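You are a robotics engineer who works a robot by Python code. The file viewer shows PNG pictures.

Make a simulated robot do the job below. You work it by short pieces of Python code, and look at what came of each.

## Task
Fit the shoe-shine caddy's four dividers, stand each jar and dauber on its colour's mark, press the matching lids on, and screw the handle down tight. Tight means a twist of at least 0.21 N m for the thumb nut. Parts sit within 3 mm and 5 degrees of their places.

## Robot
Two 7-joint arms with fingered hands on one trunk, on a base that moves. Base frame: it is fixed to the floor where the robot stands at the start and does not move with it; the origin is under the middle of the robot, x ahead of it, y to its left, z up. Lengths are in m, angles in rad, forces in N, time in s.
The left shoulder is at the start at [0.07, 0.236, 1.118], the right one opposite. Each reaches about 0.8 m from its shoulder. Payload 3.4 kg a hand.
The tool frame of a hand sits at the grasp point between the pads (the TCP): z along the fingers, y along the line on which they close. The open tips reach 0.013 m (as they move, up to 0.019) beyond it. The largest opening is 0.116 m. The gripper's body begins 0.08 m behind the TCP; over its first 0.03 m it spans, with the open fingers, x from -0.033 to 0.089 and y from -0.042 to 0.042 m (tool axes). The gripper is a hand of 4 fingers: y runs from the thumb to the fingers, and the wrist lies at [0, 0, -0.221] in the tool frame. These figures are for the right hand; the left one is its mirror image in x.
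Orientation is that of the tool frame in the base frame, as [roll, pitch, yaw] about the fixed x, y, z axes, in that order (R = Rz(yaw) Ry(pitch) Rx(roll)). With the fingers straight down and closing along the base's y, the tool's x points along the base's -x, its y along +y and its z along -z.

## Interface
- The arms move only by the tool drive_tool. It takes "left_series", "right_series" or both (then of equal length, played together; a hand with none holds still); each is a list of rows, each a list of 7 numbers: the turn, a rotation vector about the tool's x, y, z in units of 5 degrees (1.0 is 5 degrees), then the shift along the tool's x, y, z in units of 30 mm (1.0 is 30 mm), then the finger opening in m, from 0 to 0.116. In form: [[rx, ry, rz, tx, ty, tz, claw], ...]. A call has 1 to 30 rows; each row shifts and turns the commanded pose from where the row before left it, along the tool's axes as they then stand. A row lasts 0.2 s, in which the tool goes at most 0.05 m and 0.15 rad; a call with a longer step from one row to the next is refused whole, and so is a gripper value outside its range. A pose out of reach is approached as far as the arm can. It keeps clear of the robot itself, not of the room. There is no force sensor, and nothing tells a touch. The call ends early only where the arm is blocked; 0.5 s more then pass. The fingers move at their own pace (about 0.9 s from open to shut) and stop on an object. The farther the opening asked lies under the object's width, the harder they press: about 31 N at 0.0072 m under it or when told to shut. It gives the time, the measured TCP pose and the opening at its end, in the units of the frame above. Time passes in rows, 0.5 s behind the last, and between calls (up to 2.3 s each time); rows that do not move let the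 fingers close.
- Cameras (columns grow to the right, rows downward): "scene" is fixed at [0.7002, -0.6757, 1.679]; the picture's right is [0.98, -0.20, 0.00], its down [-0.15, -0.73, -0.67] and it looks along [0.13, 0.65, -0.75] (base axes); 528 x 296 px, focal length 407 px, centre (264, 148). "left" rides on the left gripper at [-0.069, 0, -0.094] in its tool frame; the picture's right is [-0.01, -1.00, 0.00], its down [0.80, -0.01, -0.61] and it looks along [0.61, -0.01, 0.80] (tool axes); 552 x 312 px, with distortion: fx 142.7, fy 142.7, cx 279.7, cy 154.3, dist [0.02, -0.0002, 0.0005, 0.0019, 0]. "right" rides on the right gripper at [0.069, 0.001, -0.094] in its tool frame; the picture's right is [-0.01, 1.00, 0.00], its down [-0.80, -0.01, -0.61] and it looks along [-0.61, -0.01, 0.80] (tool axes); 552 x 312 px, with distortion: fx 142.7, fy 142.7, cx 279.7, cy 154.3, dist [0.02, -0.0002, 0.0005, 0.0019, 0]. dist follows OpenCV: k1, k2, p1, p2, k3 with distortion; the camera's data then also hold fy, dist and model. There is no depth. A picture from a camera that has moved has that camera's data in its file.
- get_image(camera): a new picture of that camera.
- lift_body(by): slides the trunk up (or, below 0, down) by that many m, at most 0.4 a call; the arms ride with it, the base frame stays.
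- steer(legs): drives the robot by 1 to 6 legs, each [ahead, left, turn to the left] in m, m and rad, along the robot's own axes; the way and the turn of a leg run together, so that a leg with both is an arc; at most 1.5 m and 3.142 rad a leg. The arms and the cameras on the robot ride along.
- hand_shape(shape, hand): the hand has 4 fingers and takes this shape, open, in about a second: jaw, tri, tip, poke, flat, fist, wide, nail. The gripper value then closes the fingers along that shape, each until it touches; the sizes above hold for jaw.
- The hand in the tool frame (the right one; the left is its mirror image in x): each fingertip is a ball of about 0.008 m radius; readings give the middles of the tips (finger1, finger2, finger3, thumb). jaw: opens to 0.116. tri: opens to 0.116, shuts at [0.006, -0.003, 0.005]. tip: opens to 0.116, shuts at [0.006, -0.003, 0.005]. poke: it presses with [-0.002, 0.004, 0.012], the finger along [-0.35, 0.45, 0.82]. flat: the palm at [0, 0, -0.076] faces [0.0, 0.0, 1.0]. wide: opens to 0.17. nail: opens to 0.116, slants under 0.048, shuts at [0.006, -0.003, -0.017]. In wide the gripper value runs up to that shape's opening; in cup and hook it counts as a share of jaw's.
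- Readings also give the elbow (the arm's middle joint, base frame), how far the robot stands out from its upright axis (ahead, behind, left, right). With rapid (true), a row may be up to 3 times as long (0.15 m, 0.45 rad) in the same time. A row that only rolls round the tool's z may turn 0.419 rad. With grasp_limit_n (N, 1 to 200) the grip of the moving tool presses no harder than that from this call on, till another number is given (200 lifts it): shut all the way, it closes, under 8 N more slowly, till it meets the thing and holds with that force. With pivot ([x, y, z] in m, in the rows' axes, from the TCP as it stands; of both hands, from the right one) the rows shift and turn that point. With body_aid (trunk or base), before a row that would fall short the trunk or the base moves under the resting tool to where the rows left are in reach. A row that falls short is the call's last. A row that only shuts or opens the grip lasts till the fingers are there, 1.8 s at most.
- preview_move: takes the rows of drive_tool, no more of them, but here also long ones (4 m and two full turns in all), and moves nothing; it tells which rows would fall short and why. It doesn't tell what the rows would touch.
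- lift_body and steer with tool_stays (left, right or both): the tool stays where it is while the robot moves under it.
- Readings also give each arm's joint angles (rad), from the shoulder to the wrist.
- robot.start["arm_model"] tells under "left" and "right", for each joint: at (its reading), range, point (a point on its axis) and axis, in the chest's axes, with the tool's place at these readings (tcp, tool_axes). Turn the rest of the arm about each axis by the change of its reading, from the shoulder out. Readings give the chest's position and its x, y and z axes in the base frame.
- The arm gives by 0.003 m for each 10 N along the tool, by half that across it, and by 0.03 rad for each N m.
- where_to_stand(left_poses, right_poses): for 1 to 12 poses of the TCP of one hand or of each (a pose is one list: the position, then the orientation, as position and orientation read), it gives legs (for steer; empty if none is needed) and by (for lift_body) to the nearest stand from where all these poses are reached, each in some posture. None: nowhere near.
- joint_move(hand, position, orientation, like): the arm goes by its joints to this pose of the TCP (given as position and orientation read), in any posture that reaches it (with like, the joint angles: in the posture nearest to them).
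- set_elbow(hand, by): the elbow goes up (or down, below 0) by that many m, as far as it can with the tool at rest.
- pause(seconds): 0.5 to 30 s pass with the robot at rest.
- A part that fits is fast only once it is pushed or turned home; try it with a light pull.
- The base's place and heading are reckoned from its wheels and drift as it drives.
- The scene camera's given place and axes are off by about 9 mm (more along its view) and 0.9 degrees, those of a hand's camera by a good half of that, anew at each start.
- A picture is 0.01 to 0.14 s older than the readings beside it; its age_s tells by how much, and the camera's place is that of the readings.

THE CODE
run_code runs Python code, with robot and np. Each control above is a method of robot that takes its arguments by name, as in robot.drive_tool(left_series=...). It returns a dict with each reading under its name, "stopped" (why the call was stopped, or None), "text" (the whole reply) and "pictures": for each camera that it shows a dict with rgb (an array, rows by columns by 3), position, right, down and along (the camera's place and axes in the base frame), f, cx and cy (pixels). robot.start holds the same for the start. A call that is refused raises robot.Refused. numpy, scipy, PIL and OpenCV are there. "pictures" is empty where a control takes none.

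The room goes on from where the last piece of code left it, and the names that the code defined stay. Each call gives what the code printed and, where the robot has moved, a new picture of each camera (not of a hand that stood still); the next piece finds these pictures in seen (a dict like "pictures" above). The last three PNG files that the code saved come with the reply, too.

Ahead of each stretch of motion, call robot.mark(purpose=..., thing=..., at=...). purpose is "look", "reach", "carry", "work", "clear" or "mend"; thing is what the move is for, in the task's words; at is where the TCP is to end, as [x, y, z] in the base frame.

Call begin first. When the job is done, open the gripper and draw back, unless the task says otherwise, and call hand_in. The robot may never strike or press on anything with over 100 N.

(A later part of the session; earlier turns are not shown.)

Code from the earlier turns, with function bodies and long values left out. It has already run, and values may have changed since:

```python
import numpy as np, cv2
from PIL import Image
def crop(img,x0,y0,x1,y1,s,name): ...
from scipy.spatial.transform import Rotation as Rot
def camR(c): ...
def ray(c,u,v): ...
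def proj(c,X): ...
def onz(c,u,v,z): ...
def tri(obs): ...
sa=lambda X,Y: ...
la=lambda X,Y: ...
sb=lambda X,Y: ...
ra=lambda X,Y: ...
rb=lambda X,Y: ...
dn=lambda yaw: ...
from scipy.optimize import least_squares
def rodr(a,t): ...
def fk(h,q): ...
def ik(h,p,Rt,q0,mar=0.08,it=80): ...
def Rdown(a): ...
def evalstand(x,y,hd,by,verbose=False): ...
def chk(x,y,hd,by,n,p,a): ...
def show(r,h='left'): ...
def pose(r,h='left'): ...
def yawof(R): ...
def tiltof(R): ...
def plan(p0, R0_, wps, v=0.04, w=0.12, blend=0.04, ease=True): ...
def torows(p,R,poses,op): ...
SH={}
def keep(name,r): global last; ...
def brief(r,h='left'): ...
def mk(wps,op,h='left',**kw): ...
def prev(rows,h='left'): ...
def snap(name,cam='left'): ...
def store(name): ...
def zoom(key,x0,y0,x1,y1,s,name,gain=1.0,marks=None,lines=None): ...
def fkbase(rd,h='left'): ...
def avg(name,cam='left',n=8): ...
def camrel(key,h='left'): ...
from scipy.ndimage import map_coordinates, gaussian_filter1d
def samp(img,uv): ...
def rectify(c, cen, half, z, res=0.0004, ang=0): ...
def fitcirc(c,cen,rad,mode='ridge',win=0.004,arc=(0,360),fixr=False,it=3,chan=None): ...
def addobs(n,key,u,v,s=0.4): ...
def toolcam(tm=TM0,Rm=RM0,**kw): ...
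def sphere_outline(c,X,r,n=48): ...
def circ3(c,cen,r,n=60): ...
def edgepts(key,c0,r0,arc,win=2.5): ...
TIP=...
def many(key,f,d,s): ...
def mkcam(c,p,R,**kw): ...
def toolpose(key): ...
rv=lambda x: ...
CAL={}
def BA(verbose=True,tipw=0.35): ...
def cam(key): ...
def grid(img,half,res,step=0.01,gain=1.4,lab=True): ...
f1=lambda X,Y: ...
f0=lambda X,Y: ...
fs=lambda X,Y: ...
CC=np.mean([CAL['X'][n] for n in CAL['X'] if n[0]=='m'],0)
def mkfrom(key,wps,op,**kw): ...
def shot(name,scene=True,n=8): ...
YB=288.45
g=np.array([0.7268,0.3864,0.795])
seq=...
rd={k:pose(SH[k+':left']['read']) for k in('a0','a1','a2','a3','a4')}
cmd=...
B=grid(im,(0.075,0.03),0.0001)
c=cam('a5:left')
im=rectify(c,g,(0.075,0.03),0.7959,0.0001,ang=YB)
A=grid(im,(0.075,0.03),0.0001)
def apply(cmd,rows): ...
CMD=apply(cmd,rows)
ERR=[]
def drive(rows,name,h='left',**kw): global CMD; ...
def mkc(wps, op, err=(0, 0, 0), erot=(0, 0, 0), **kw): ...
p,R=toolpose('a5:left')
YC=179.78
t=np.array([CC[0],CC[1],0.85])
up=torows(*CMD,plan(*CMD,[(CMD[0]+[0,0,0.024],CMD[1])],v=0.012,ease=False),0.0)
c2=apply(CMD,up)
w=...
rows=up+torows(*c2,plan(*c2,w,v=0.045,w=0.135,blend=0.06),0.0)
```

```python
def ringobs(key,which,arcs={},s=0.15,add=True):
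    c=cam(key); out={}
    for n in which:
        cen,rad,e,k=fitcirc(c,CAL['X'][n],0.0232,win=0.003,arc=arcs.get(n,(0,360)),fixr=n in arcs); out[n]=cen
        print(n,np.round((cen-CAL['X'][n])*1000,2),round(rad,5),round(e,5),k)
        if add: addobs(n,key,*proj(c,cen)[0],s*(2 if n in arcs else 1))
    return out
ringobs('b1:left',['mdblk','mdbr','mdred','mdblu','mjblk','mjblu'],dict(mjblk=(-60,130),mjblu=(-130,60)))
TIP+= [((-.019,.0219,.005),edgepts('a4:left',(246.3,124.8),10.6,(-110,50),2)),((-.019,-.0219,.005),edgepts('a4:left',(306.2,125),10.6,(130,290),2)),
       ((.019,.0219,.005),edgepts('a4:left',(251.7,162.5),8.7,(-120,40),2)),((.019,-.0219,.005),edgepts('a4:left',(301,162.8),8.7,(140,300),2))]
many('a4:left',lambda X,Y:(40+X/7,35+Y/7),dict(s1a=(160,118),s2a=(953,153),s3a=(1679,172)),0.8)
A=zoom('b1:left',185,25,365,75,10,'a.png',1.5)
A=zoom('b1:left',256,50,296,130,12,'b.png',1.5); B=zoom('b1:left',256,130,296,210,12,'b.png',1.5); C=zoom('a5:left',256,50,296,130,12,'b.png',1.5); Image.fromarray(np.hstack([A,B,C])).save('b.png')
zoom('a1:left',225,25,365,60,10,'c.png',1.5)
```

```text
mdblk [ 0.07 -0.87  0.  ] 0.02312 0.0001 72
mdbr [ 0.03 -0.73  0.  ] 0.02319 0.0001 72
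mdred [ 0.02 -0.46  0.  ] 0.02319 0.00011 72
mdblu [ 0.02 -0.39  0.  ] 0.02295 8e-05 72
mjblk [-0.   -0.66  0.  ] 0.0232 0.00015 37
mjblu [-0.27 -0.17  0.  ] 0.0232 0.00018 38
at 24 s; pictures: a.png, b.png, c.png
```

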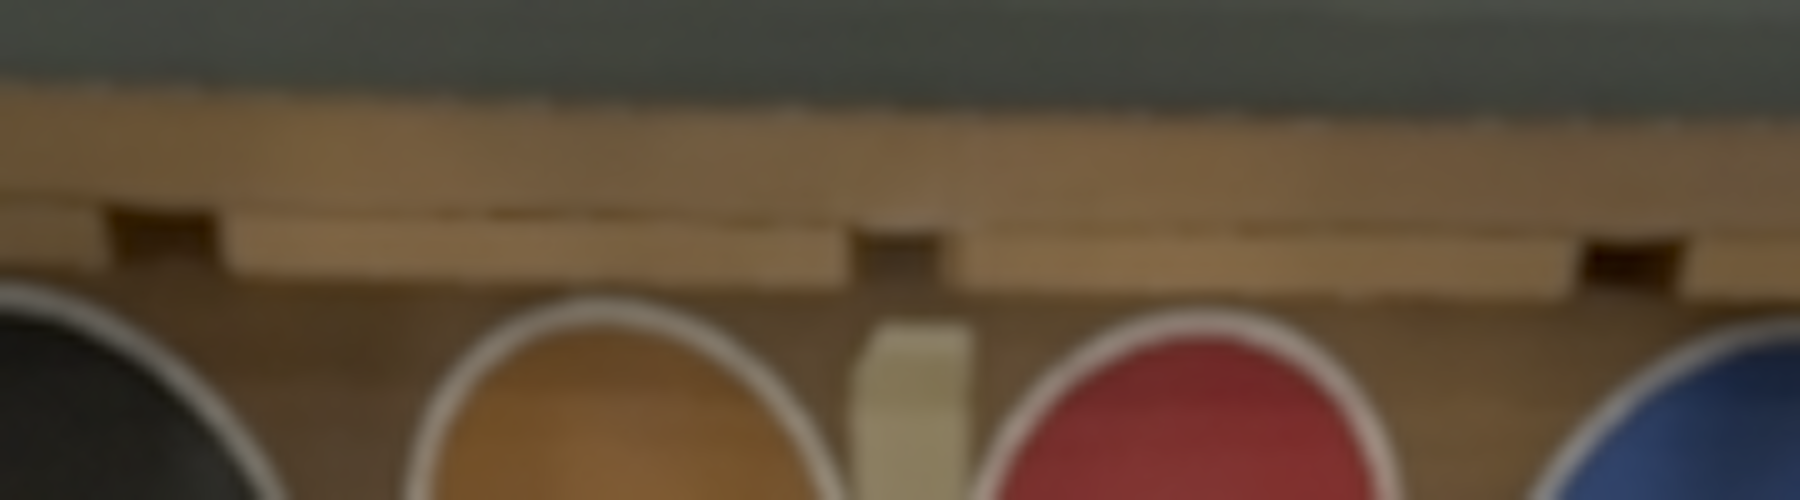

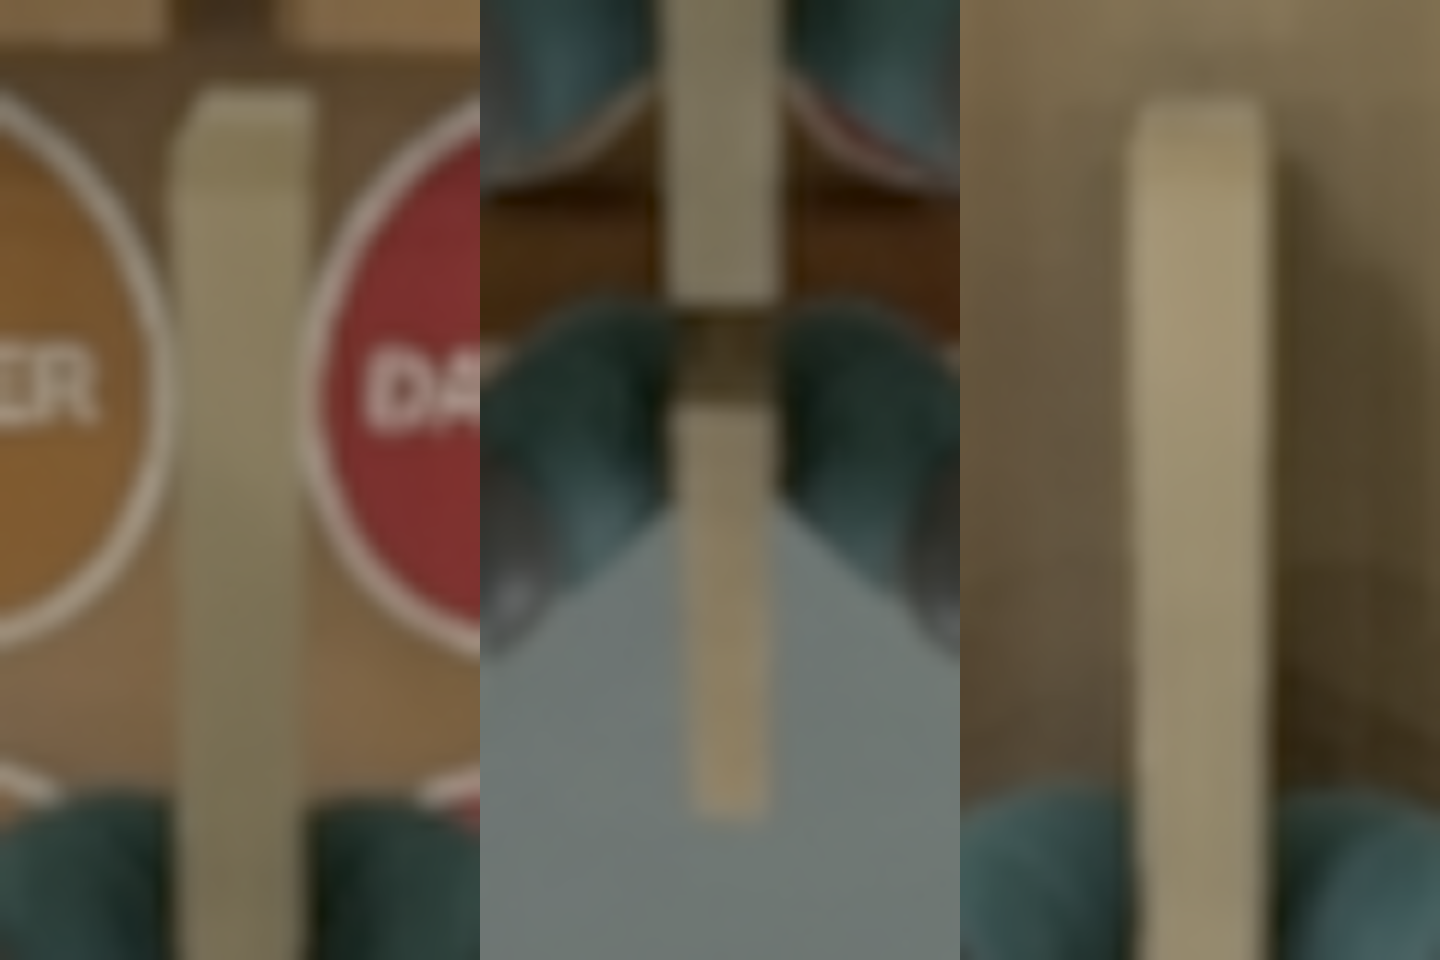

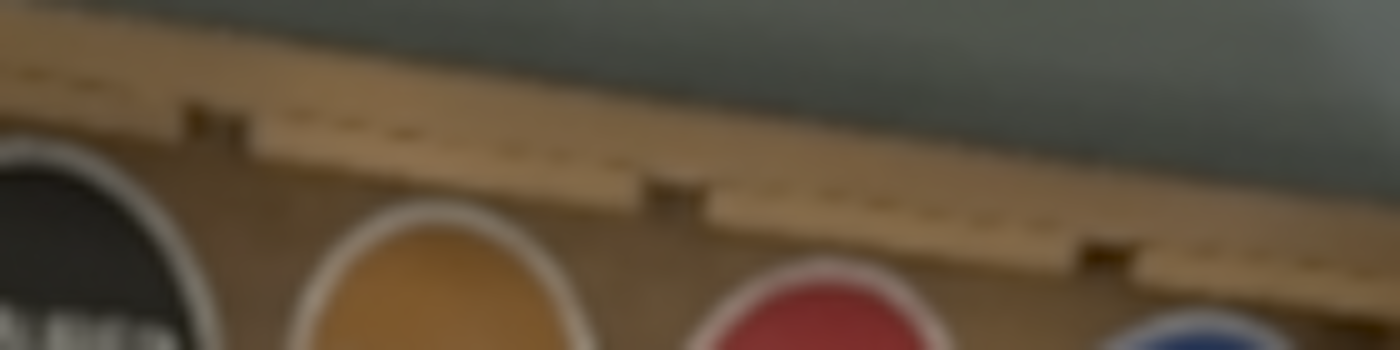

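```python
many('b1:left',lambda X,Y:(185+X/10,25+Y/10),dict(far1=(165,240),far2=(900,258),far3=(1632,268)),0.25)
many('a1:left',lambda X,Y:(225+X/10,25+Y/10),dict(far1=(217,128),far2=(675,199),far3=(1108,260)),0.25)
many('a0:left',lambda X,Y:(150+X/9,5+Y/9),dict(far1=(445,367),far2=(644,305),far3=(853,243)),0.6)
BA()
def onplane(c,u,v,P0,n):
    o,d=ray(c,u,v); return o+d*((np.array(P0)-o)@n)/(d@n)
ea=np.array([np.cos(np.radians(YB)),np.sin(np.radians(YB)),0]); en=np.array([-ea[1],ea[0],0]); X=CAL['X']
s1c=(X['s1a']+X['s1b'])/2; zb=np.mean([X[k][2] for k in('bc2','bc3','bc4')])
for nme,q in dict(cham_top=(207,120),cham_end=(225,97),bot=(537,95),n_near=(600,800),n_far=(660,872),nb_near=(775,700),nb_far=(797,742),mid=(400,450)).items():
    Pt=onplane(cam('a4:left'),40+q[0]/7,35+q[1]/7,s1c+en*0.003,en); print(nme,round((Pt-s1c)@ea,4),round(Pt[2]-zb,4))
for nme,q in dict(far_top=(1143,797),far_bot=(1178,752),near_top=(1000,268),near_bot=(1060,258)).items():
    Pt=onplane(cam('a3:left'),30+q[0]/6,10+q[1]/6,s1c+en*0.003,en); print(nme,round((Pt-s1c)@ea,4),round(Pt[2]-zb,4))
```

```text
cost 94.2273223293704 272
mount [ 0.0021 -0.0011  0.0019  0.0111  0.008  -0.0023] sd [0.0002 0.0002 0.0006 0.0017 0.0019 0.0013]
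scene [ 0.0045 -0.0017 -0.0078  0.0002 -0.0018 -0.0074] tip [-0.0003 -0.0001]
a0:left [ 0.0003 -0.0002 -0.0001 -0.0006 -0.0011  0.0001]
a1:left [-0.0003 -0.0002 -0.0001 -0.0004  0.0007 -0.0001]
a2:left [ 0.0001 -0.     -0.0002 -0.0006 -0.0005  0.0009]
a3:left [ 0.0002 -0.0005  0.0001 -0.0002  0.0003 -0.0009]
a4:left [-0.0002  0.0006 -0.0001 -0.     -0.      0.0002]
b1:left [-0.0001  0.0003  0.0003  0.0005 -0.0002 -0.0001]
s:left [ 0.01   -0.007   0.0002 -0.0004 -0.0002 -0.0044]
({'a3:scene': {'dred': [-0.6, 0.3], 'stRb': [-0.7, -0.1]}, 'a0:left': {'stRt': [-0.1, 1.2]}, 'a1:left': {'bc3': [0.6, -0.4]}, 'a2:left': {}, 'a3:left': {'s3a': [-0.0, 1.1], 'lb': [-0.6, 0.3]}, 'a4:left': {'s3a': [-0.1, -0.7]}, 'b1:left': {}, 's:left': {}}, [0.32, 0.31, 0.15, 0.31, 0.34, 0.35, 0.78, 0.51])
mdblk [ 1.0244 -0.0983  0.7726] [0.5 0.6 1. ]
mdbr [ 1.0241 -0.158   0.7726] [0.5 0.5 1. ]
mdred [ 1.0238 -0.2177  0.7726] [0.5 0.5 1. ]
mdblu [ 1.0235 -0.2773  0.7726] [0.6 0.6 1. ]
mjblk [ 0.9647 -0.0981  0.7727] [0.5 0.6 1. ]
mjbr [ 0.9646 -0.1577  0.7726] [0.5 0.5 1. ]
mjred [ 0.9643 -0.2174  0.7726] [0.6 0.5 1. ]
mjblu [ 0.964  -0.277   0.7726] [0.6 0.6 1. ]
bc3 [ 0.9027 -0.03    0.7666] [0.8 1.  1.2]
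bc2 [ 0.5446 -0.1526  0.7664] [1.4 1.4 1.2]
bc4 [0.7323 0.4804 0.7666] [0.8 0.7 1.3]
h2 [0.5998 0.0235 0.7816] [1.1 1.1 2.1]
dblu [0.8047 0.0028 0.851 ] [0.9 1.  1.5]
dbr [ 0.7277 -0.047   0.8508] [1.2 1.2 1.5]
dblk [0.5792 0.3298 0.8529] [0.7 0.8 1. ]
s3a [0.7081 0.4419 0.7966] [0.6 0.6 1.1]
s3b [0.7462 0.3291 0.7967] [0.9 1.1 1.1]
s2a [0.6566 0.4244 0.7966] [0.6 0.6 1.1]
s2b [0.6937 0.3115 0.7966] [0.8 1.1 1.1]
s1a [0.6044 0.4066 0.7966] [0.8 0.6 1.1]
s1b [0.6413 0.2945 0.7967] [0.9 1.2 1.1]
la [0.7725 0.2482 0.7943] [1.1 1.4 1.5]
lb [0.8481 0.0205 0.797 ] [0.9 1.  1.5]
nut1 [0.4907 0.062  0.7825] [1.1 1.3 2.2]
nut2 [0.5432 0.3865 0.7811] [0.9 0.7 1.2]
h1 [0.472  0.2425 0.7819] [0.9 0.8 1.2]
dred [0.5719 0.2517 0.8561] [0.9 2.  3.2]
stLt [ 0.9945 -0.059   0.9063] [0.6 0.8 1. ]
stLb [ 0.9943 -0.0614  0.8862] [0.6 0.8 1.1]
stRt [ 0.9938 -0.3146  0.9088] [0.8 0.9 1.2]
stRb [ 0.9925 -0.3144  0.8852] [0.9 1.1 1.4]
jbr [0.609  0.1957 0.8242] [0.8 0.7 0.9]
jblu [0.77   0.0807 0.8242] [0.6 0.6 0.9]
jblk [0.7238 0.0206 0.8242] [0.6 0.7 0.9]
jred [0.4911 0.3218 0.8243] [0.8 0.7 0.9]
far1 [ 1.0531 -0.1276  0.7989] [0.5 0.7 1.9]
far2 [ 1.0529 -0.1878  0.8021] [0.5 0.5 3.2]
far3 [ 1.0526 -0.248   0.8002] [0.5 1.1 2.7]
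cham_top -0.0592 0.0296
cham_end -0.0604 0.0275
bot -0.0602 0.0024
n_near -0.005 0.0384
n_far 0.0045 0.0382
nb_near -0.0032 0.0154
nb_far 0.0024 0.0159
mid -0.0372 0.0332
far_top 0.0571 0.0304
far_bot 0.0605 0.0008
near_top -0.0589 0.0293
near_bot -0.0591 0.0014
at 24 s; pictures: none, as the robot has not moved
```

```python
CC=np.mean([CAL['X'][n] for n in CAL['X'] if n[0]=='m'],0); X=CAL['X']
d=np.mean([X['m'+k+'blk']-X['m'+k+'blu'] for k in 'dj'],0); CY=np.degrees(np.arctan2(d[1],d[0]))-90; print(CC,CY,np.linalg.norm(d)/3)
cu=np.array([np.cos(np.radians(CY)),np.sin(np.radians(CY)),0]); cv_=np.array([-cu[1],cu[0],0])
def cad(u,v,z): return np.array([CC[0],CC[1],0])+u*cu+v*cv_+[0,0,z]
def uncad(P): q=np.array(P)-CC; return np.array([q@cu,q@cv_,P[2]])
tc=toolcam(CAL['tm'],CAL['Rm'])
def bandcentre(key,v,u0,half=9,hgt=2):
    us=np.arange(u0-half,u0+half,0.1); V=np.mean([samp(SH[key]['rgb'],np.stack([us,0*us+v+dv],1)) for dv in np.arange(-hgt,hgt+.1,.5)],0)
    s=np.linalg.norm(gaussian_filter1d(V,5,axis=0,order=1),axis=1); m=len(us)//2
    a=us[:m-15][s[:m-15].argmax()]; b=us[m+15:][s[m+15:].argmax()]; return (a+b)/2,b-a
for v in (59,63,68,105,120,145,152,168,180,194): print(v,np.round(bandcentre('b1:left',v,276.7,7.5 if v<160 else 6.5,1),2))
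def fitdiv(feats,z0,hl=0.059):
    # divider frame: a along tool x, h up (tool -z); origin at the middle of the bottom edge
    def Pt(x,a,h): return x[:3]+rv(x[3:6])@np.array([a,0,-h])
    def f(x):
        o=[(x[2]-z0)/.001,x[4]/.006,x[3]/.05,x[5]/.02,(Pt(x,0,z0-.004)[1])/.002]
        for (a,h),(u,v),(su,sv) in feats: o+=list((proj(tc,Pt(x,a,h))[0]-[u,v])/[su,sv])
        return np.array(o)
    o=least_squares(f,[0,0,z0,0,0,0],x_scale=1e-3); print('fit',o.x[:3],np.degrees(o.x[3:]),np.round(o.fun,1)); return o.x[:3],rv(o.x[3:6])
F=[((-.0047,.039),(276.4,155.4),(.2,.5)),((.0047,.039),(276.4,163.75),(.2,.6)),((.058,.030),(277,198.3),(.2,.5)),((-.0572,.030),(276.2,65.4),(.2,1)),((-.059,.002),(277.5,57.5),(.25,.7))]
dp,dR=fitdiv(F,0.0275)
p,R=CAL['tp']['b1:left']
for a,h in ((-.059,0),(.059,0),(0,0),(0,.039)): print(a,h,uncad(p+R@(dp+dR@[a,0,-h])))
for n in('far1','far2','far3'): print(n,uncad(X[n]))
c=cam('b1:left')
for nme,q in dict(wall_in=(900,228),liner=(800,287),wall_out=(900,112),slotL=(848,260),slotR=(948,260),slotR2=(958,260)).items(): print(nme,uncad(onz(c,185+q[0]/10,25+q[1]/10,0.800)),uncad(onz(c,185+q[0]/10,25+q[1]/10,0.805)))
```

```text
[ 0.9942 -0.1877  0.7726] -0.24528702603733166 0.05966987857231765
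59 [277.05   9.9 ]
63 [276.2  11.6]
68 [276.   11.6]
105 [276.  10.]
120 [275.95  10.3 ]
145 [276.25   9.3 ]
152 [276.3   9. ]
168 [276.4   8.4]
180 [276.55   7.1 ]
194 [276.8   6.4]
fit [-0.0001 -0.0008  0.0259] [ 1.1915  0.1573 -0.2325] [-1.6  0.5  0.4 -0.2 -0.1 -0.3 -1.3  0.1  1.6  0.1 -1.1  0.2  0.5 -0.1  0.1]
-0.059 0 [ 0.0562 -0.0019  0.8271]
0.059 0 [-0.0618 -0.003   0.8274]
0 0 [-0.0028 -0.0025  0.8273]
0 0.039 [-0.0027 -0.0016  0.8662]
far1 [0.0587 0.0604 0.7989]
far2 [0.0587 0.0001 0.8021]
far3 [ 0.0586 -0.0601  0.8002]
wall_in [0.0607 0.0002 0.8   ] [0.0608 0.0002 0.805 ]
liner [0.0567 0.0086 0.8   ] [0.0569 0.0082 0.805 ]
wall_out [0.0678 0.0002 0.8   ] [0.0677 0.0002 0.805 ]
slotL [0.0585 0.0045 0.8   ] [0.0587 0.0043 0.805 ]
slotR [ 0.0587 -0.0037  0.8   ] [ 0.0588 -0.0036  0.805 ]
slotR2 [ 0.0587 -0.0045  0.8   ] [ 0.0589 -0.0044  0.805 ]
at 24 s; pictures: none, as the robot has not moved
```

```python
RC=np.array([-cu,cv_,[0,0,-1.]]).T   # divider frame in the caddy: x along -u, z down
def locate(key,which,arcs={},verbose=True):
    p0,R0_=toolpose(key); c=cam(key); ob=[]
    for n in which:
        cen,rad,e,k=fitcirc(c,CAL['X'][n],0.02315,win=0.004,arc=arcs.get(n,(0,360)),fixr=n in arcs)
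        if e<0.0004: ob.append((CAL['X'][n],proj(c,cen)[0],.3 if n in arcs else .15))
        else: print('skip',n,e)
    def f(x):
        R=rv(x[3:])@R0_; cc=mkcam(c,p0+x[:3]+R@CAL['tm'],R@CAL['Rm'])
        return np.concatenate([x/np.array([.002,.002,.0006,.0015,.0015,.004])]+[(proj(cc,Xw)[0]-uv)/s for Xw,uv,s in ob])
    o=least_squares(f,np.zeros(6),x_scale=1e-3); p=p0+o.x[:3]; R=rv(o.x[3:])@R0_
    if verbose: print('locate',np.round(o.x[:3]*1000,2),np.round(np.degrees(o.x[3:]),2),'rms',round(float(np.sqrt((o.fun[6:]**2).mean())),2),len(ob))
    CAL['tp'][key]=(p,R); CAL['cams'][key]=mkcam(SH[key],p+R@CAL['tm'],R@CAL['Rm']); return p,R
def toolfor(Pobj,Robj,dp,dR):
    R=Robj@dR.T; return np.array(Pobj)-R@dp,R
def divrep(p,R,hl=.059):
    for a,h in ((-hl,0),(hl,0),(0,0),(0,.039)): print('  div',a,h,np.round(uncad(p+R@(dp+dR@[a,0,-h]))*1000,1))
tg=toolfor(cad(0,0,0.809),RC,dp,dR)
rows=torows(p,R,plan(p,R,[tg],v=0.011,ease=False),0.0)
robot.mark(purpose='carry',thing='first short divider',at=tg[0].tolist())
r=drive(rows,'b2'); shot('b2')
p,R=locate('b2:left',['mdblk','mdbr','mdred','mdblu'],dict(mdbr=(-40,220),mdred=(140,400))); divrep(p,R)
zoom('b2:left',185,25,365,125,9,'a.png',1.5)
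```

```text
t 25.0 stop None p [ 0.996  -0.1866  0.8327] yaw 179.45 lean [0.07 1.06] w 0.0048 q [1.318, 0.845, -1.663, 1.569, -1.758, 1.302, -0.574] elb [0.812, 0.0353, 1.1425] chest [0.4553, -0.3047, 1.1959]
   meas-cmd [0.7 0.  0.9] [-0.15  0.09  0.01]
b2 pose [ 0.9969 -0.1859  0.8331] yaw 179.47 lean [0.09 1.04] tips [[-0.0188, 0.0085, 0.0053], [0.0188, 0.0074, 0.0039], [0.0189, -0.0068, 0.003], [-0.0194, -0.0067, 0.003]]
locate [-0.73  0.34  0.25] [ 0.   -0.    0.06] rms 0.09 4
  div -0.059 0 [ 61.1   1.9 807.3]
  div 0.059 0 [-56.9   1.9 807.5]
  div 0 0 [  2.1   1.9 807.4]
  div 0 0.039 [  2.2   2.  846.4]
at 25 s; pictures: scene, left, a.png
```

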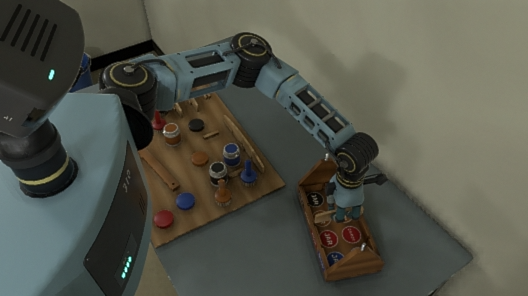

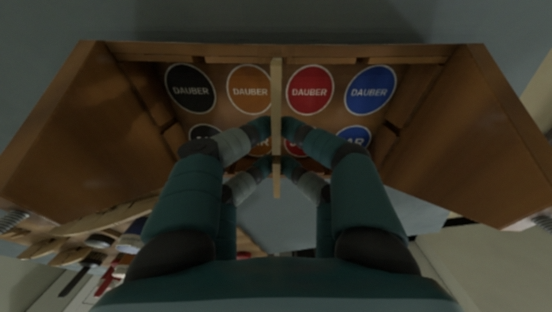

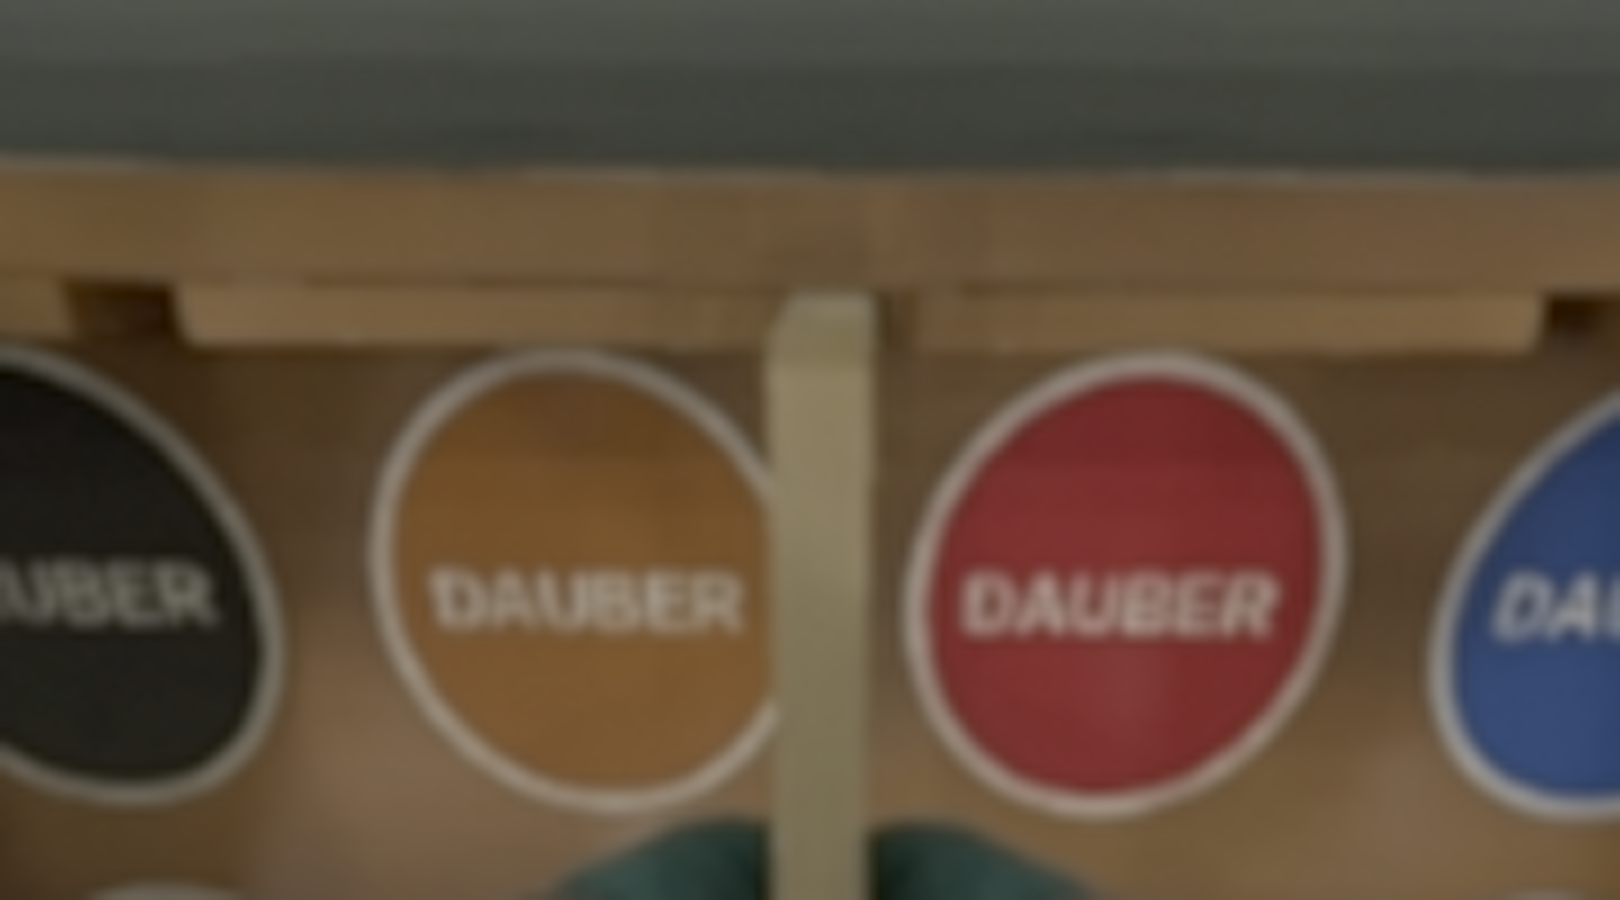

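```python
tg=toolfor(cad(0,0,0.8055),RC,dp,dR)
rows=torows(p,R,plan(p,R,[tg],v=0.011,ease=False),0.0)
robot.mark(purpose='carry',thing='first short divider',at=tg[0].tolist())
r=drive(rows,'b3'); shot('b3',False)
p,R=locate('b3:left',['mdblk','mdbr','mdred','mdblu'],dict(mdbr=(-40,220),mdred=(140,400))); divrep(p,R); print((p-CMD[0])*1000)
zoom('b3:left',185,25,365,125,9,'a.png',1.5)
```

```text
t 25.8 stop None p [ 0.9936 -0.1881  0.8307] yaw 179.56 lean [0.13 1.58] w 0.0048 q [1.316, 0.841, -1.669, 1.58, -1.768, 1.306, -0.557] elb [0.8127, 0.0384, 1.1408] chest [0.4552, -0.3046, 1.1959]
   meas-cmd [0.5 0.4 0.8] [0.21 0.1  0.12]
b3 pose [ 0.9943 -0.1874  0.8311] yaw 179.55 lean [0.17 1.5 ] tips [[-0.0188, 0.0085, 0.0053], [0.0188, 0.0074, 0.0039], [0.0189, -0.0068, 0.003], [-0.0194, -0.0067, 0.003]]
locate [-1.16  0.74  0.25] [ 0.   -0.    0.02] rms 0.1 4
  div -0.059 0 [ 58.2   1.  805.4]
  div 0.059 0 [-59.8   0.9 805.4]
  div 0 0 [ -0.8   0.9 805.4]
  div 0 0.039 [ -0.8   0.7 844.4]
[0.0877 1.862  1.4843]
at 26 s; pictures: scene, left, a.png
```

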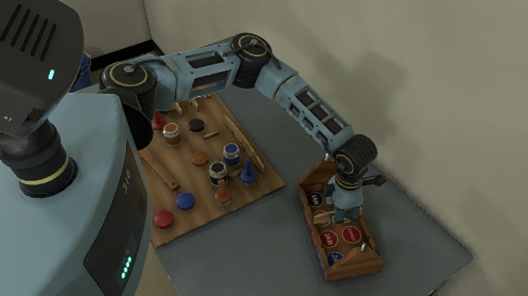

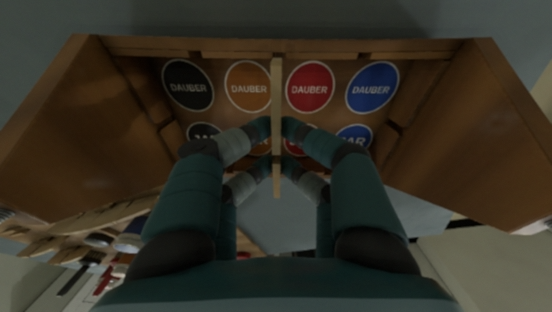

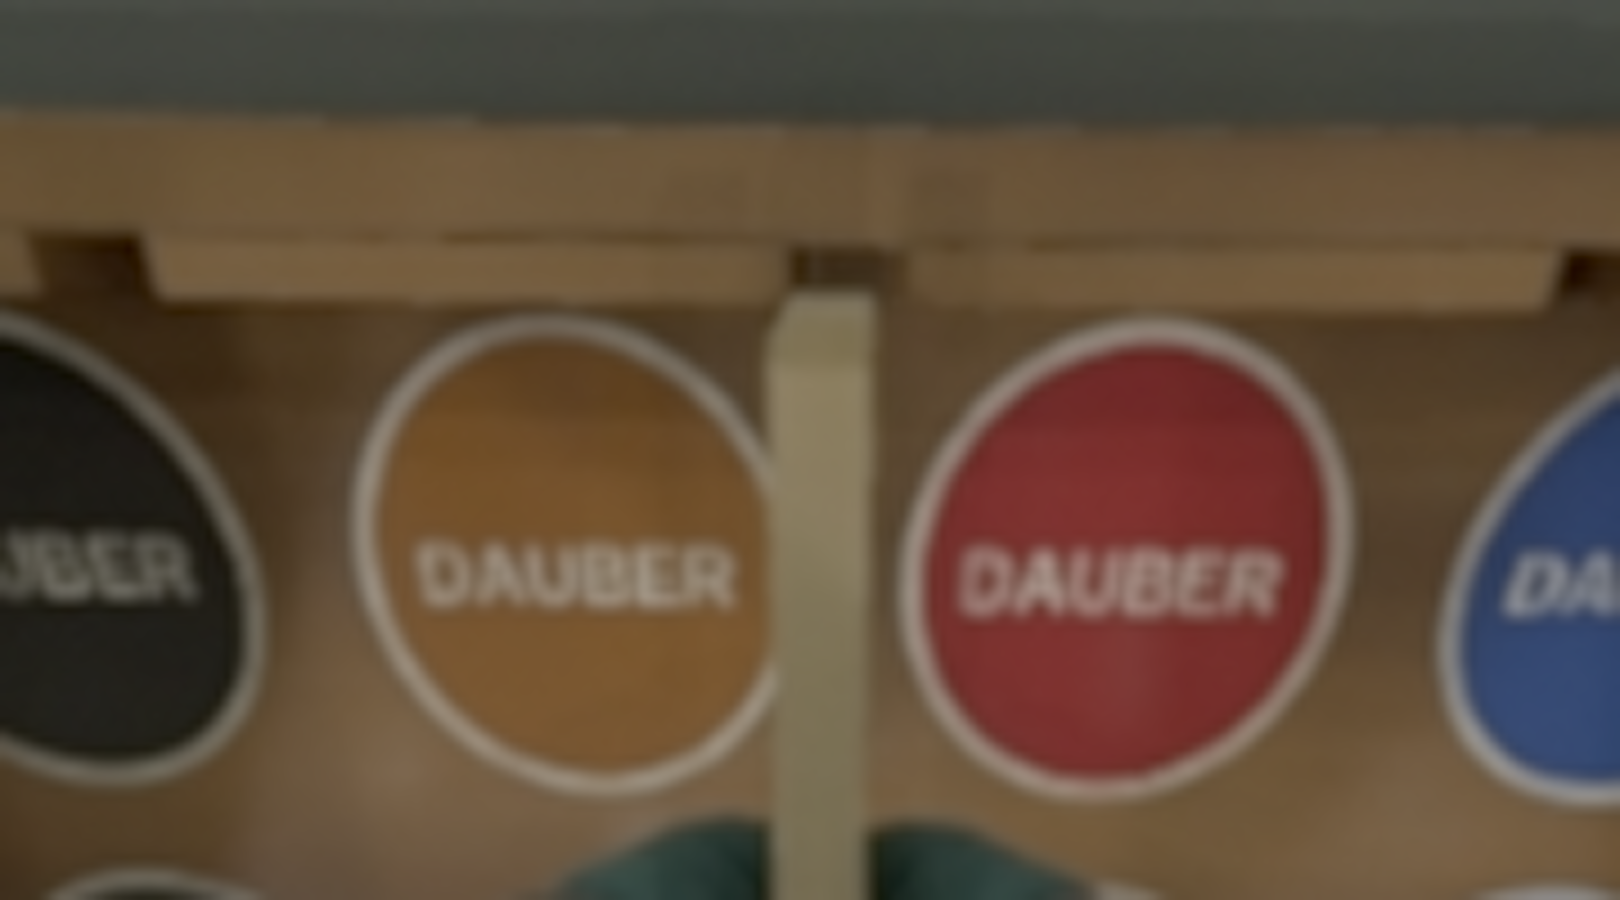

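```python
def rel(d,op,v=0.005,dR=None,ease=False):
    R2=CMD[1] if dR is None else dR@CMD[1]
    return torows(*CMD,plan(*CMD,[(CMD[0]+np.array(d),R2)],v=v,ease=ease),op)
robot.mark(purpose='work',thing='first short divider',at=(CMD[0]+[0,0,-0.034]).tolist())
r=drive(rel([0,-0.0002,-0.014],0.0,v=0.005),'b4'); shot('b4',False)
p,R=locate('b4:left',['mdblk','mdbr','mdred','mdblu'],dict(mdbr=(-40,220),mdred=(140,400))); divrep(p,R); print((p-CMD[0])*1000)
zoom('b4:left',185,25,365,210,6,'a.png',1.5)
```

```text
t 27.0 stop None p [ 0.9945 -0.1878  0.8209] yaw 179.45 lean [-0.39  1.24] w 0.0048 q [1.297, 0.824, -1.67, 1.543, -1.765, 1.288, -0.576] elb [0.8138, 0.0364, 1.1396] chest [0.4547, -0.305, 1.197]
   meas-cmd [1.4 0.9 5. ] [-0.13  0.62  0.01]
b4 pose [ 0.9947 -0.1877  0.8207] yaw 179.44 lean [-0.32  1.25] tips [[-0.0186, 0.0063, 0.0037], [0.0195, 0.0074, 0.0029], [0.0189, -0.0068, 0.003], [-0.0188, -0.0077, 0.0029]]
locate [-0.97  0.41  1.07] [ 0.01 -0.01  0.06] rms 0.31 4
  div -0.059 0 [ 58.6   0.2 795.3]
  div 0.059 0 [-59.4   0.2 796.3]
  div 0 0 [ -0.4   0.2 795.8]
  div 0 0.039 [ -0.1   0.2 834.8]
[0.6884 1.4693 5.8816]
at 27 s; pictures: scene, left, a.png
```

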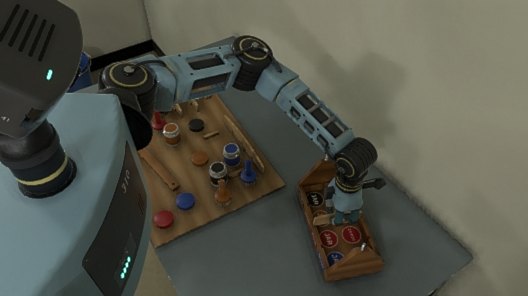

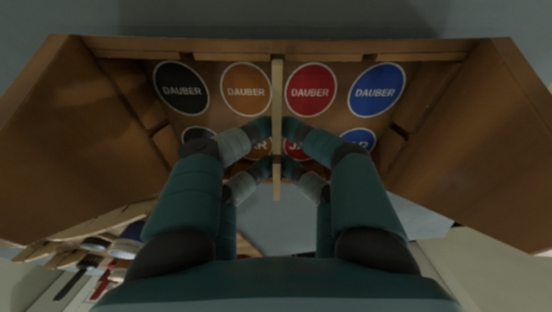

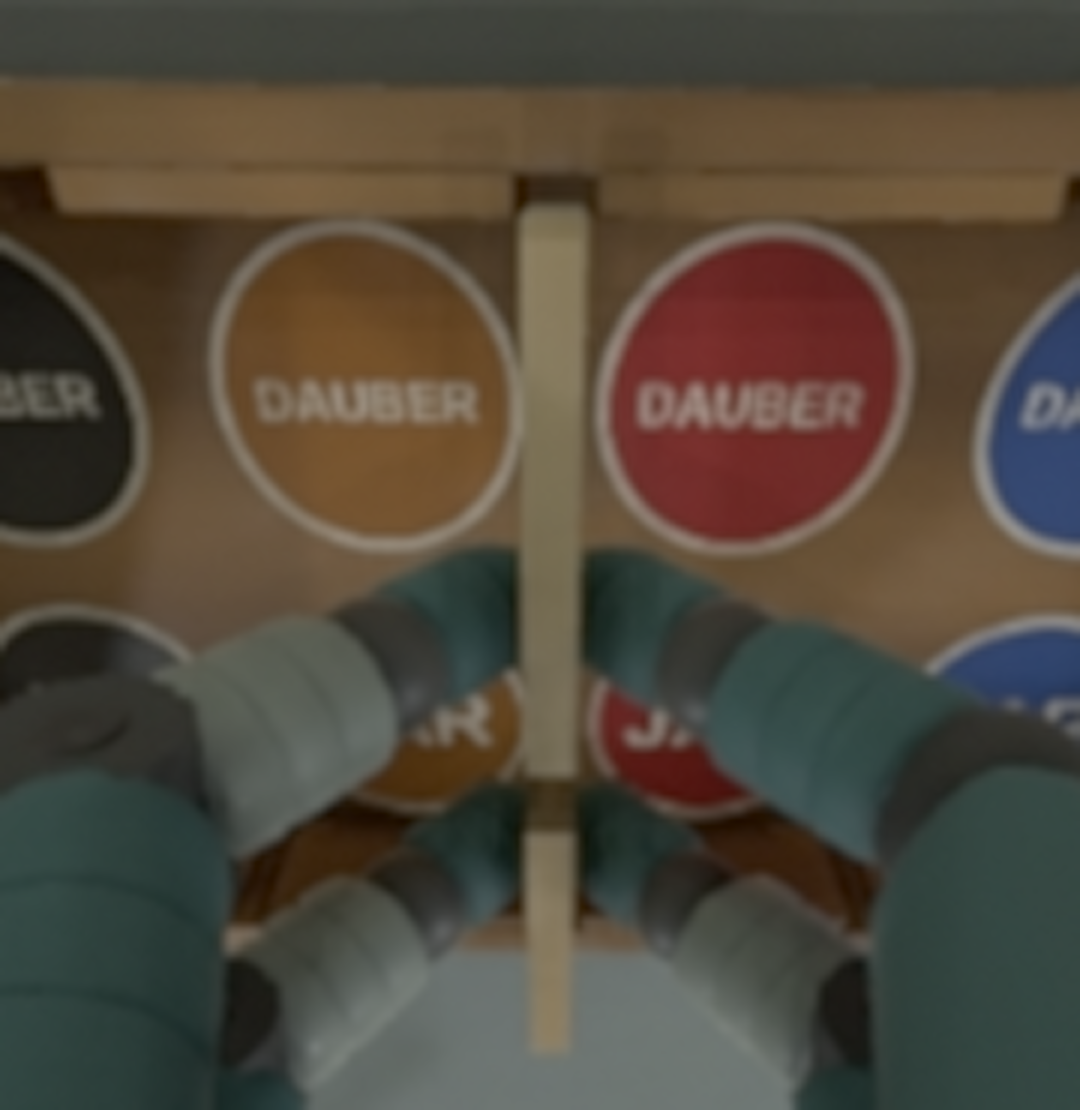

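```python
A=zoom('b4:left',256,40,296,120,12,'b.png',1.5); B=zoom('b4:left',256,130,296,210,12,'b.png',1.5); C=zoom('b3:left',256,130,296,210,12,'b.png',1.5); Image.fromarray(np.hstack([A,B,C])).save('b.png')
avg('b4','scene',10); avg('b4','right',10)
zoom('b4:scene',305,190,365,240,18,'a.png',1.5)
im=rectify(cam('a1:left'),cad(-0.055,0,0),(0.08,0.025),0.8005,0.0001,ang=CY-90); A=grid(im,(0.08,0.025),0.0001,step=0.005,gain=1.7)
im=rectify(cam('a0:left'),cad(-0.055,0,0),(0.08,0.025),0.8005,0.0001,ang=CY-90); B=grid(im,(0.08,0.025),0.0001,step=0.005,gain=1.7)
Image.fromarray(np.vstack([A,B])).save('c.png')
```

```text
at 27 s; pictures: b.png, a.png, c.png
```

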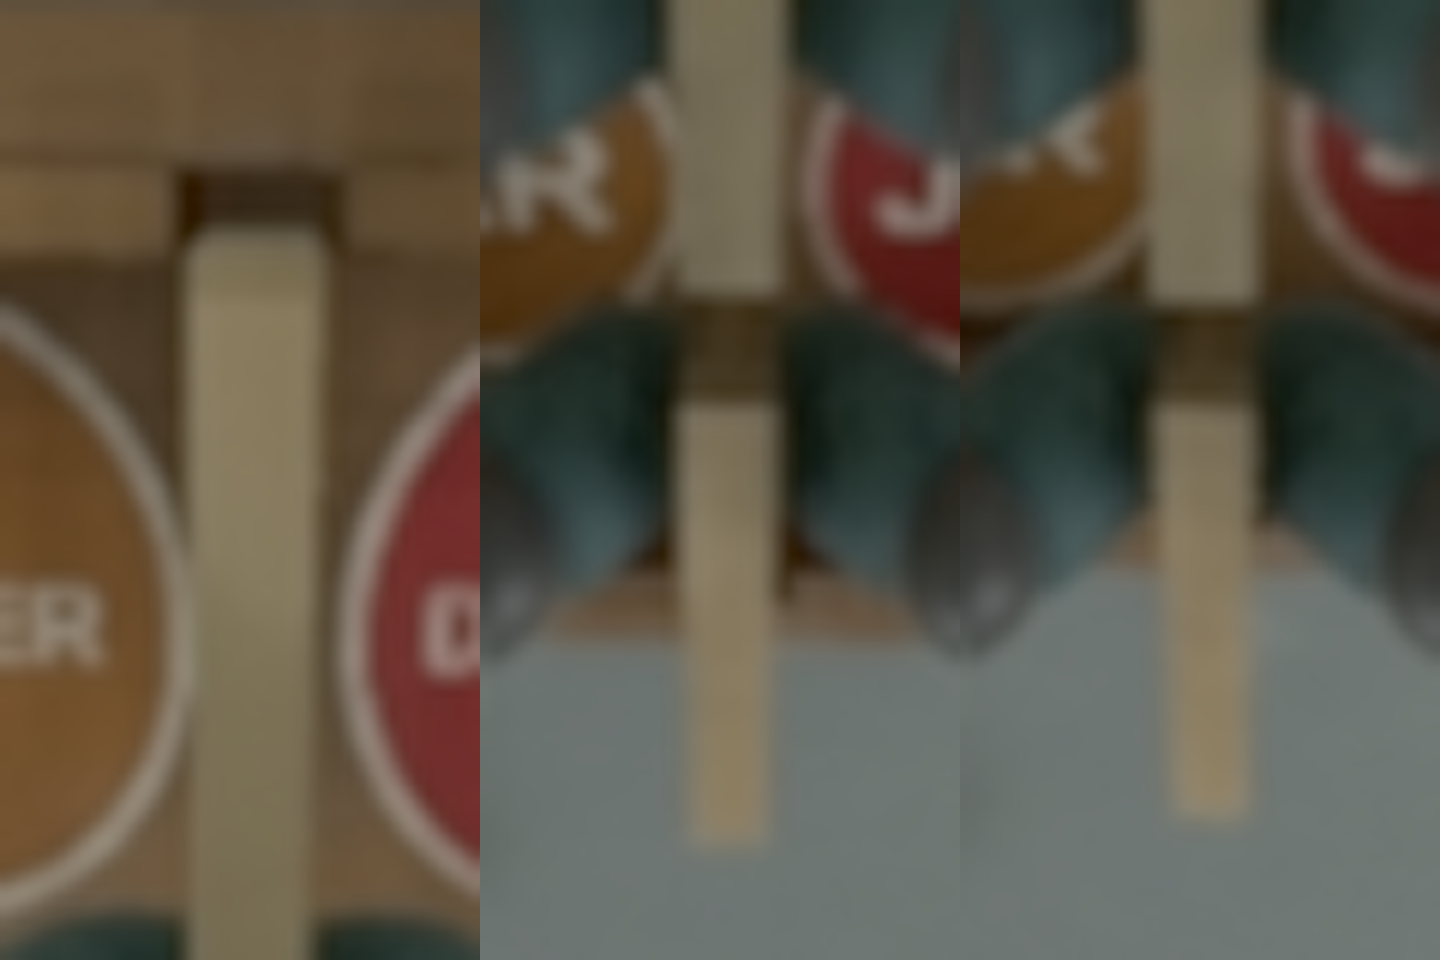

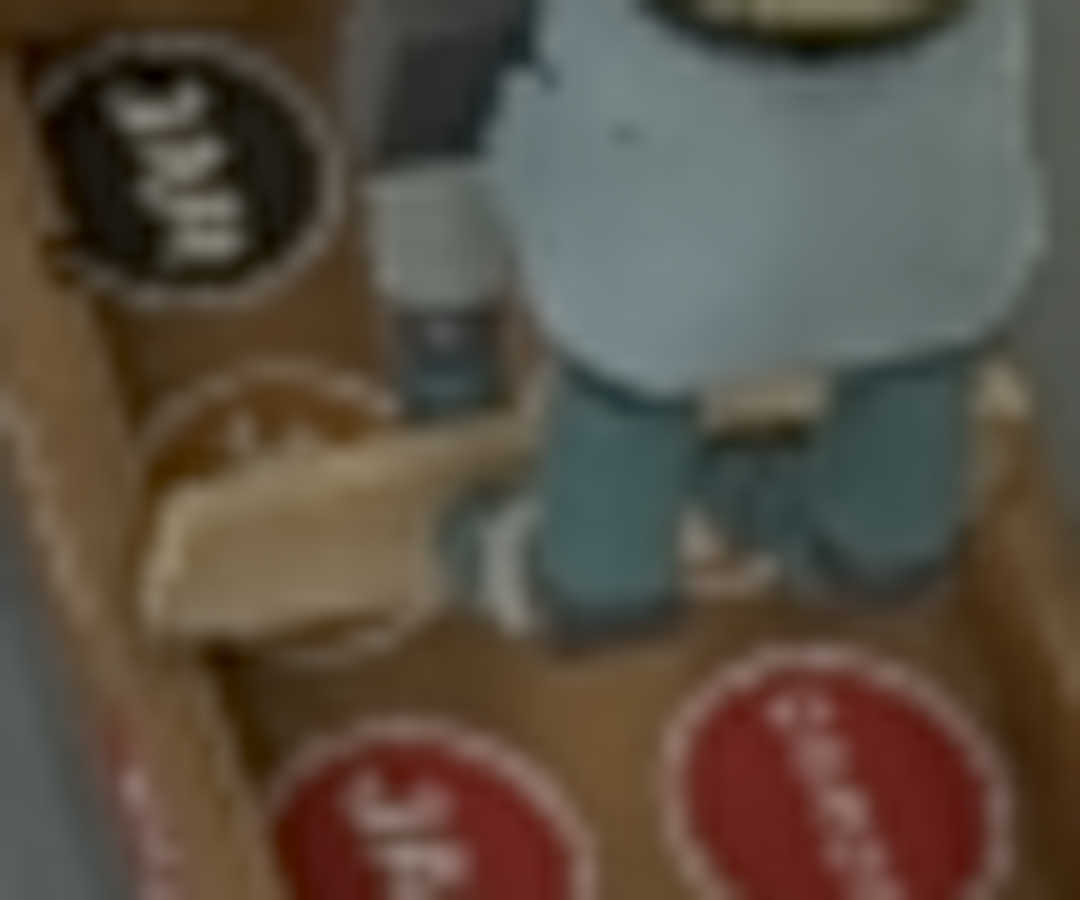

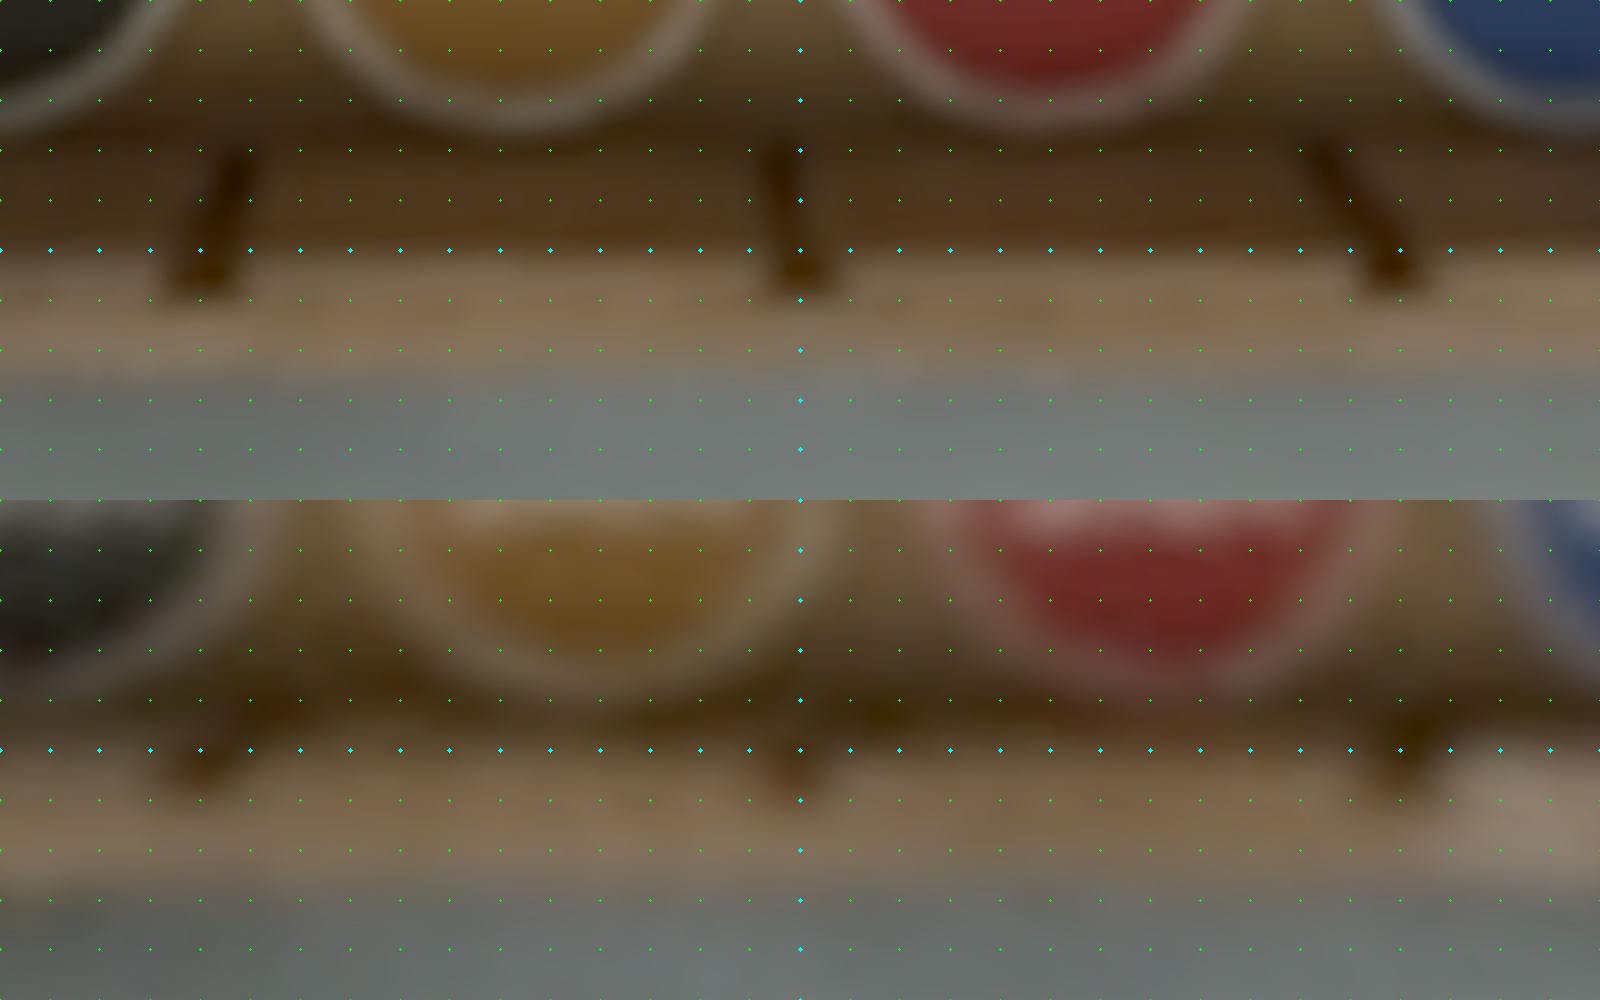

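```python
def fitdiv(feats,z0,sp=.006,hl=0.059):
    def Pt(x,a,h): return x[:3]+rv(x[3:6])@np.array([a,0,-h])
    def f(x):
        o=[(x[2]-z0)/.001,x[4]/sp,x[3]/.05,x[5]/.02,(Pt(x,0,z0-.004)[1])/.002]
        for (a,h),(u,v),(su,sv) in feats: o+=list((proj(tc,Pt(x,a,h))[0]-[u,v])/[su,sv])
        return np.array(o)
    o=least_squares(f,[0,0,z0,0,0,0],x_scale=1e-3); print('fit',o.x[:3],np.degrees(o.x[3:]),np.round(o.fun,1)); return o.x[:3],rv(o.x[3:6])
for v in (61,63,68,105,120,145,152,168,174,188,194): print(v,np.round(bandcentre('b4:left',v,276.9,7.5 if v<160 else 6.5,1),2))
F=[((-.0047,.039),(277.0,154.8),(.2,.5)),((.0047,.039),(276.8,163.4),(.2,.6)),((.058,.030),(276.8,200.6),(.2,.5)),((-.0572,.030),(277.5,64.8),(.2,1)),((-.059,.002),(277.8,58.9),(.4,.7))]
dp,dR=fitdiv(F,0.025,.05); divrep(p,R)
def divlines(c,p,R,hl=.059,prof=None):
    prof=prof or [(-hl,0),(-hl,.028),(-hl+.002,.030),(-.03,.0355),(-.0047,.039),(.0047,.039),(.03,.0355),(hl-.002,.03),(hl,.028),(hl,0),(-hl,0)]
    return [proj(c,[p+R@(dp+dR@[a,s,-h]) for a,h in prof]) for s in(-.003,.003)]
def slotlines(c,v0):
    return [proj(c,[cad(s*.056+.0004,v0+.02,.8005),cad(s*.056+.0004,v0+.004,.8005),cad(s*.06+.0004,v0+.004,.8005),cad(s*.06+.0004,v0-.004,.8005),cad(s*.056+.0004,v0-.004,.8005),cad(s*.056+.0004,v0-.02,.8005)]) for s in(1,-1)]
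c=cam('b4:left'); L=divlines(c,p,R)+slotlines(c,0)
A=zoom('b4:left',256,40,296,120,12,'b.png',1.5,lines=L); B=zoom('b4:left',256,130,296,210,12,'b.png',1.5,lines=L); Image.fromarray(np.hstack([A,B])).save('b.png')
c=cam('b4:scene'); zoom('b4:scene',305,190,365,240,18,'a.png',1.5,lines=divlines(c,p,R)+slotlines(c,0)+slotlines(c,0.06))
```

```text
61 [277.5  10.8]
63 [277.35  11.3 ]
68 [277.3  11.2]
105 [276.   11.8]
120 [276.8  10. ]
145 [276.3   9. ]
152 [277.   8.]
168 [276.65   8.3 ]
174 [276.65   7.9 ]
188 [276.7   6.8]
194 [276.75   6.5 ]
fit [ 0.0008 -0.0005  0.0252] [0.2481 2.8316 0.1998] [ 0.2  1.   0.1  0.2 -0.2 -0.4 -1.2  0.4  2.  -0.  -0.4  0.  -0.2 -0.   0.1]
  div -0.059 0 [ 57.5   0.1 793.3]
  div 0.059 0 [-60.3   0.9 799.8]
  div 0 0 [ -1.4   0.5 796.6]
  div 0 0.039 [  0.8  -0.2 835.5]
at 27 s; pictures: b.png, a.png
```

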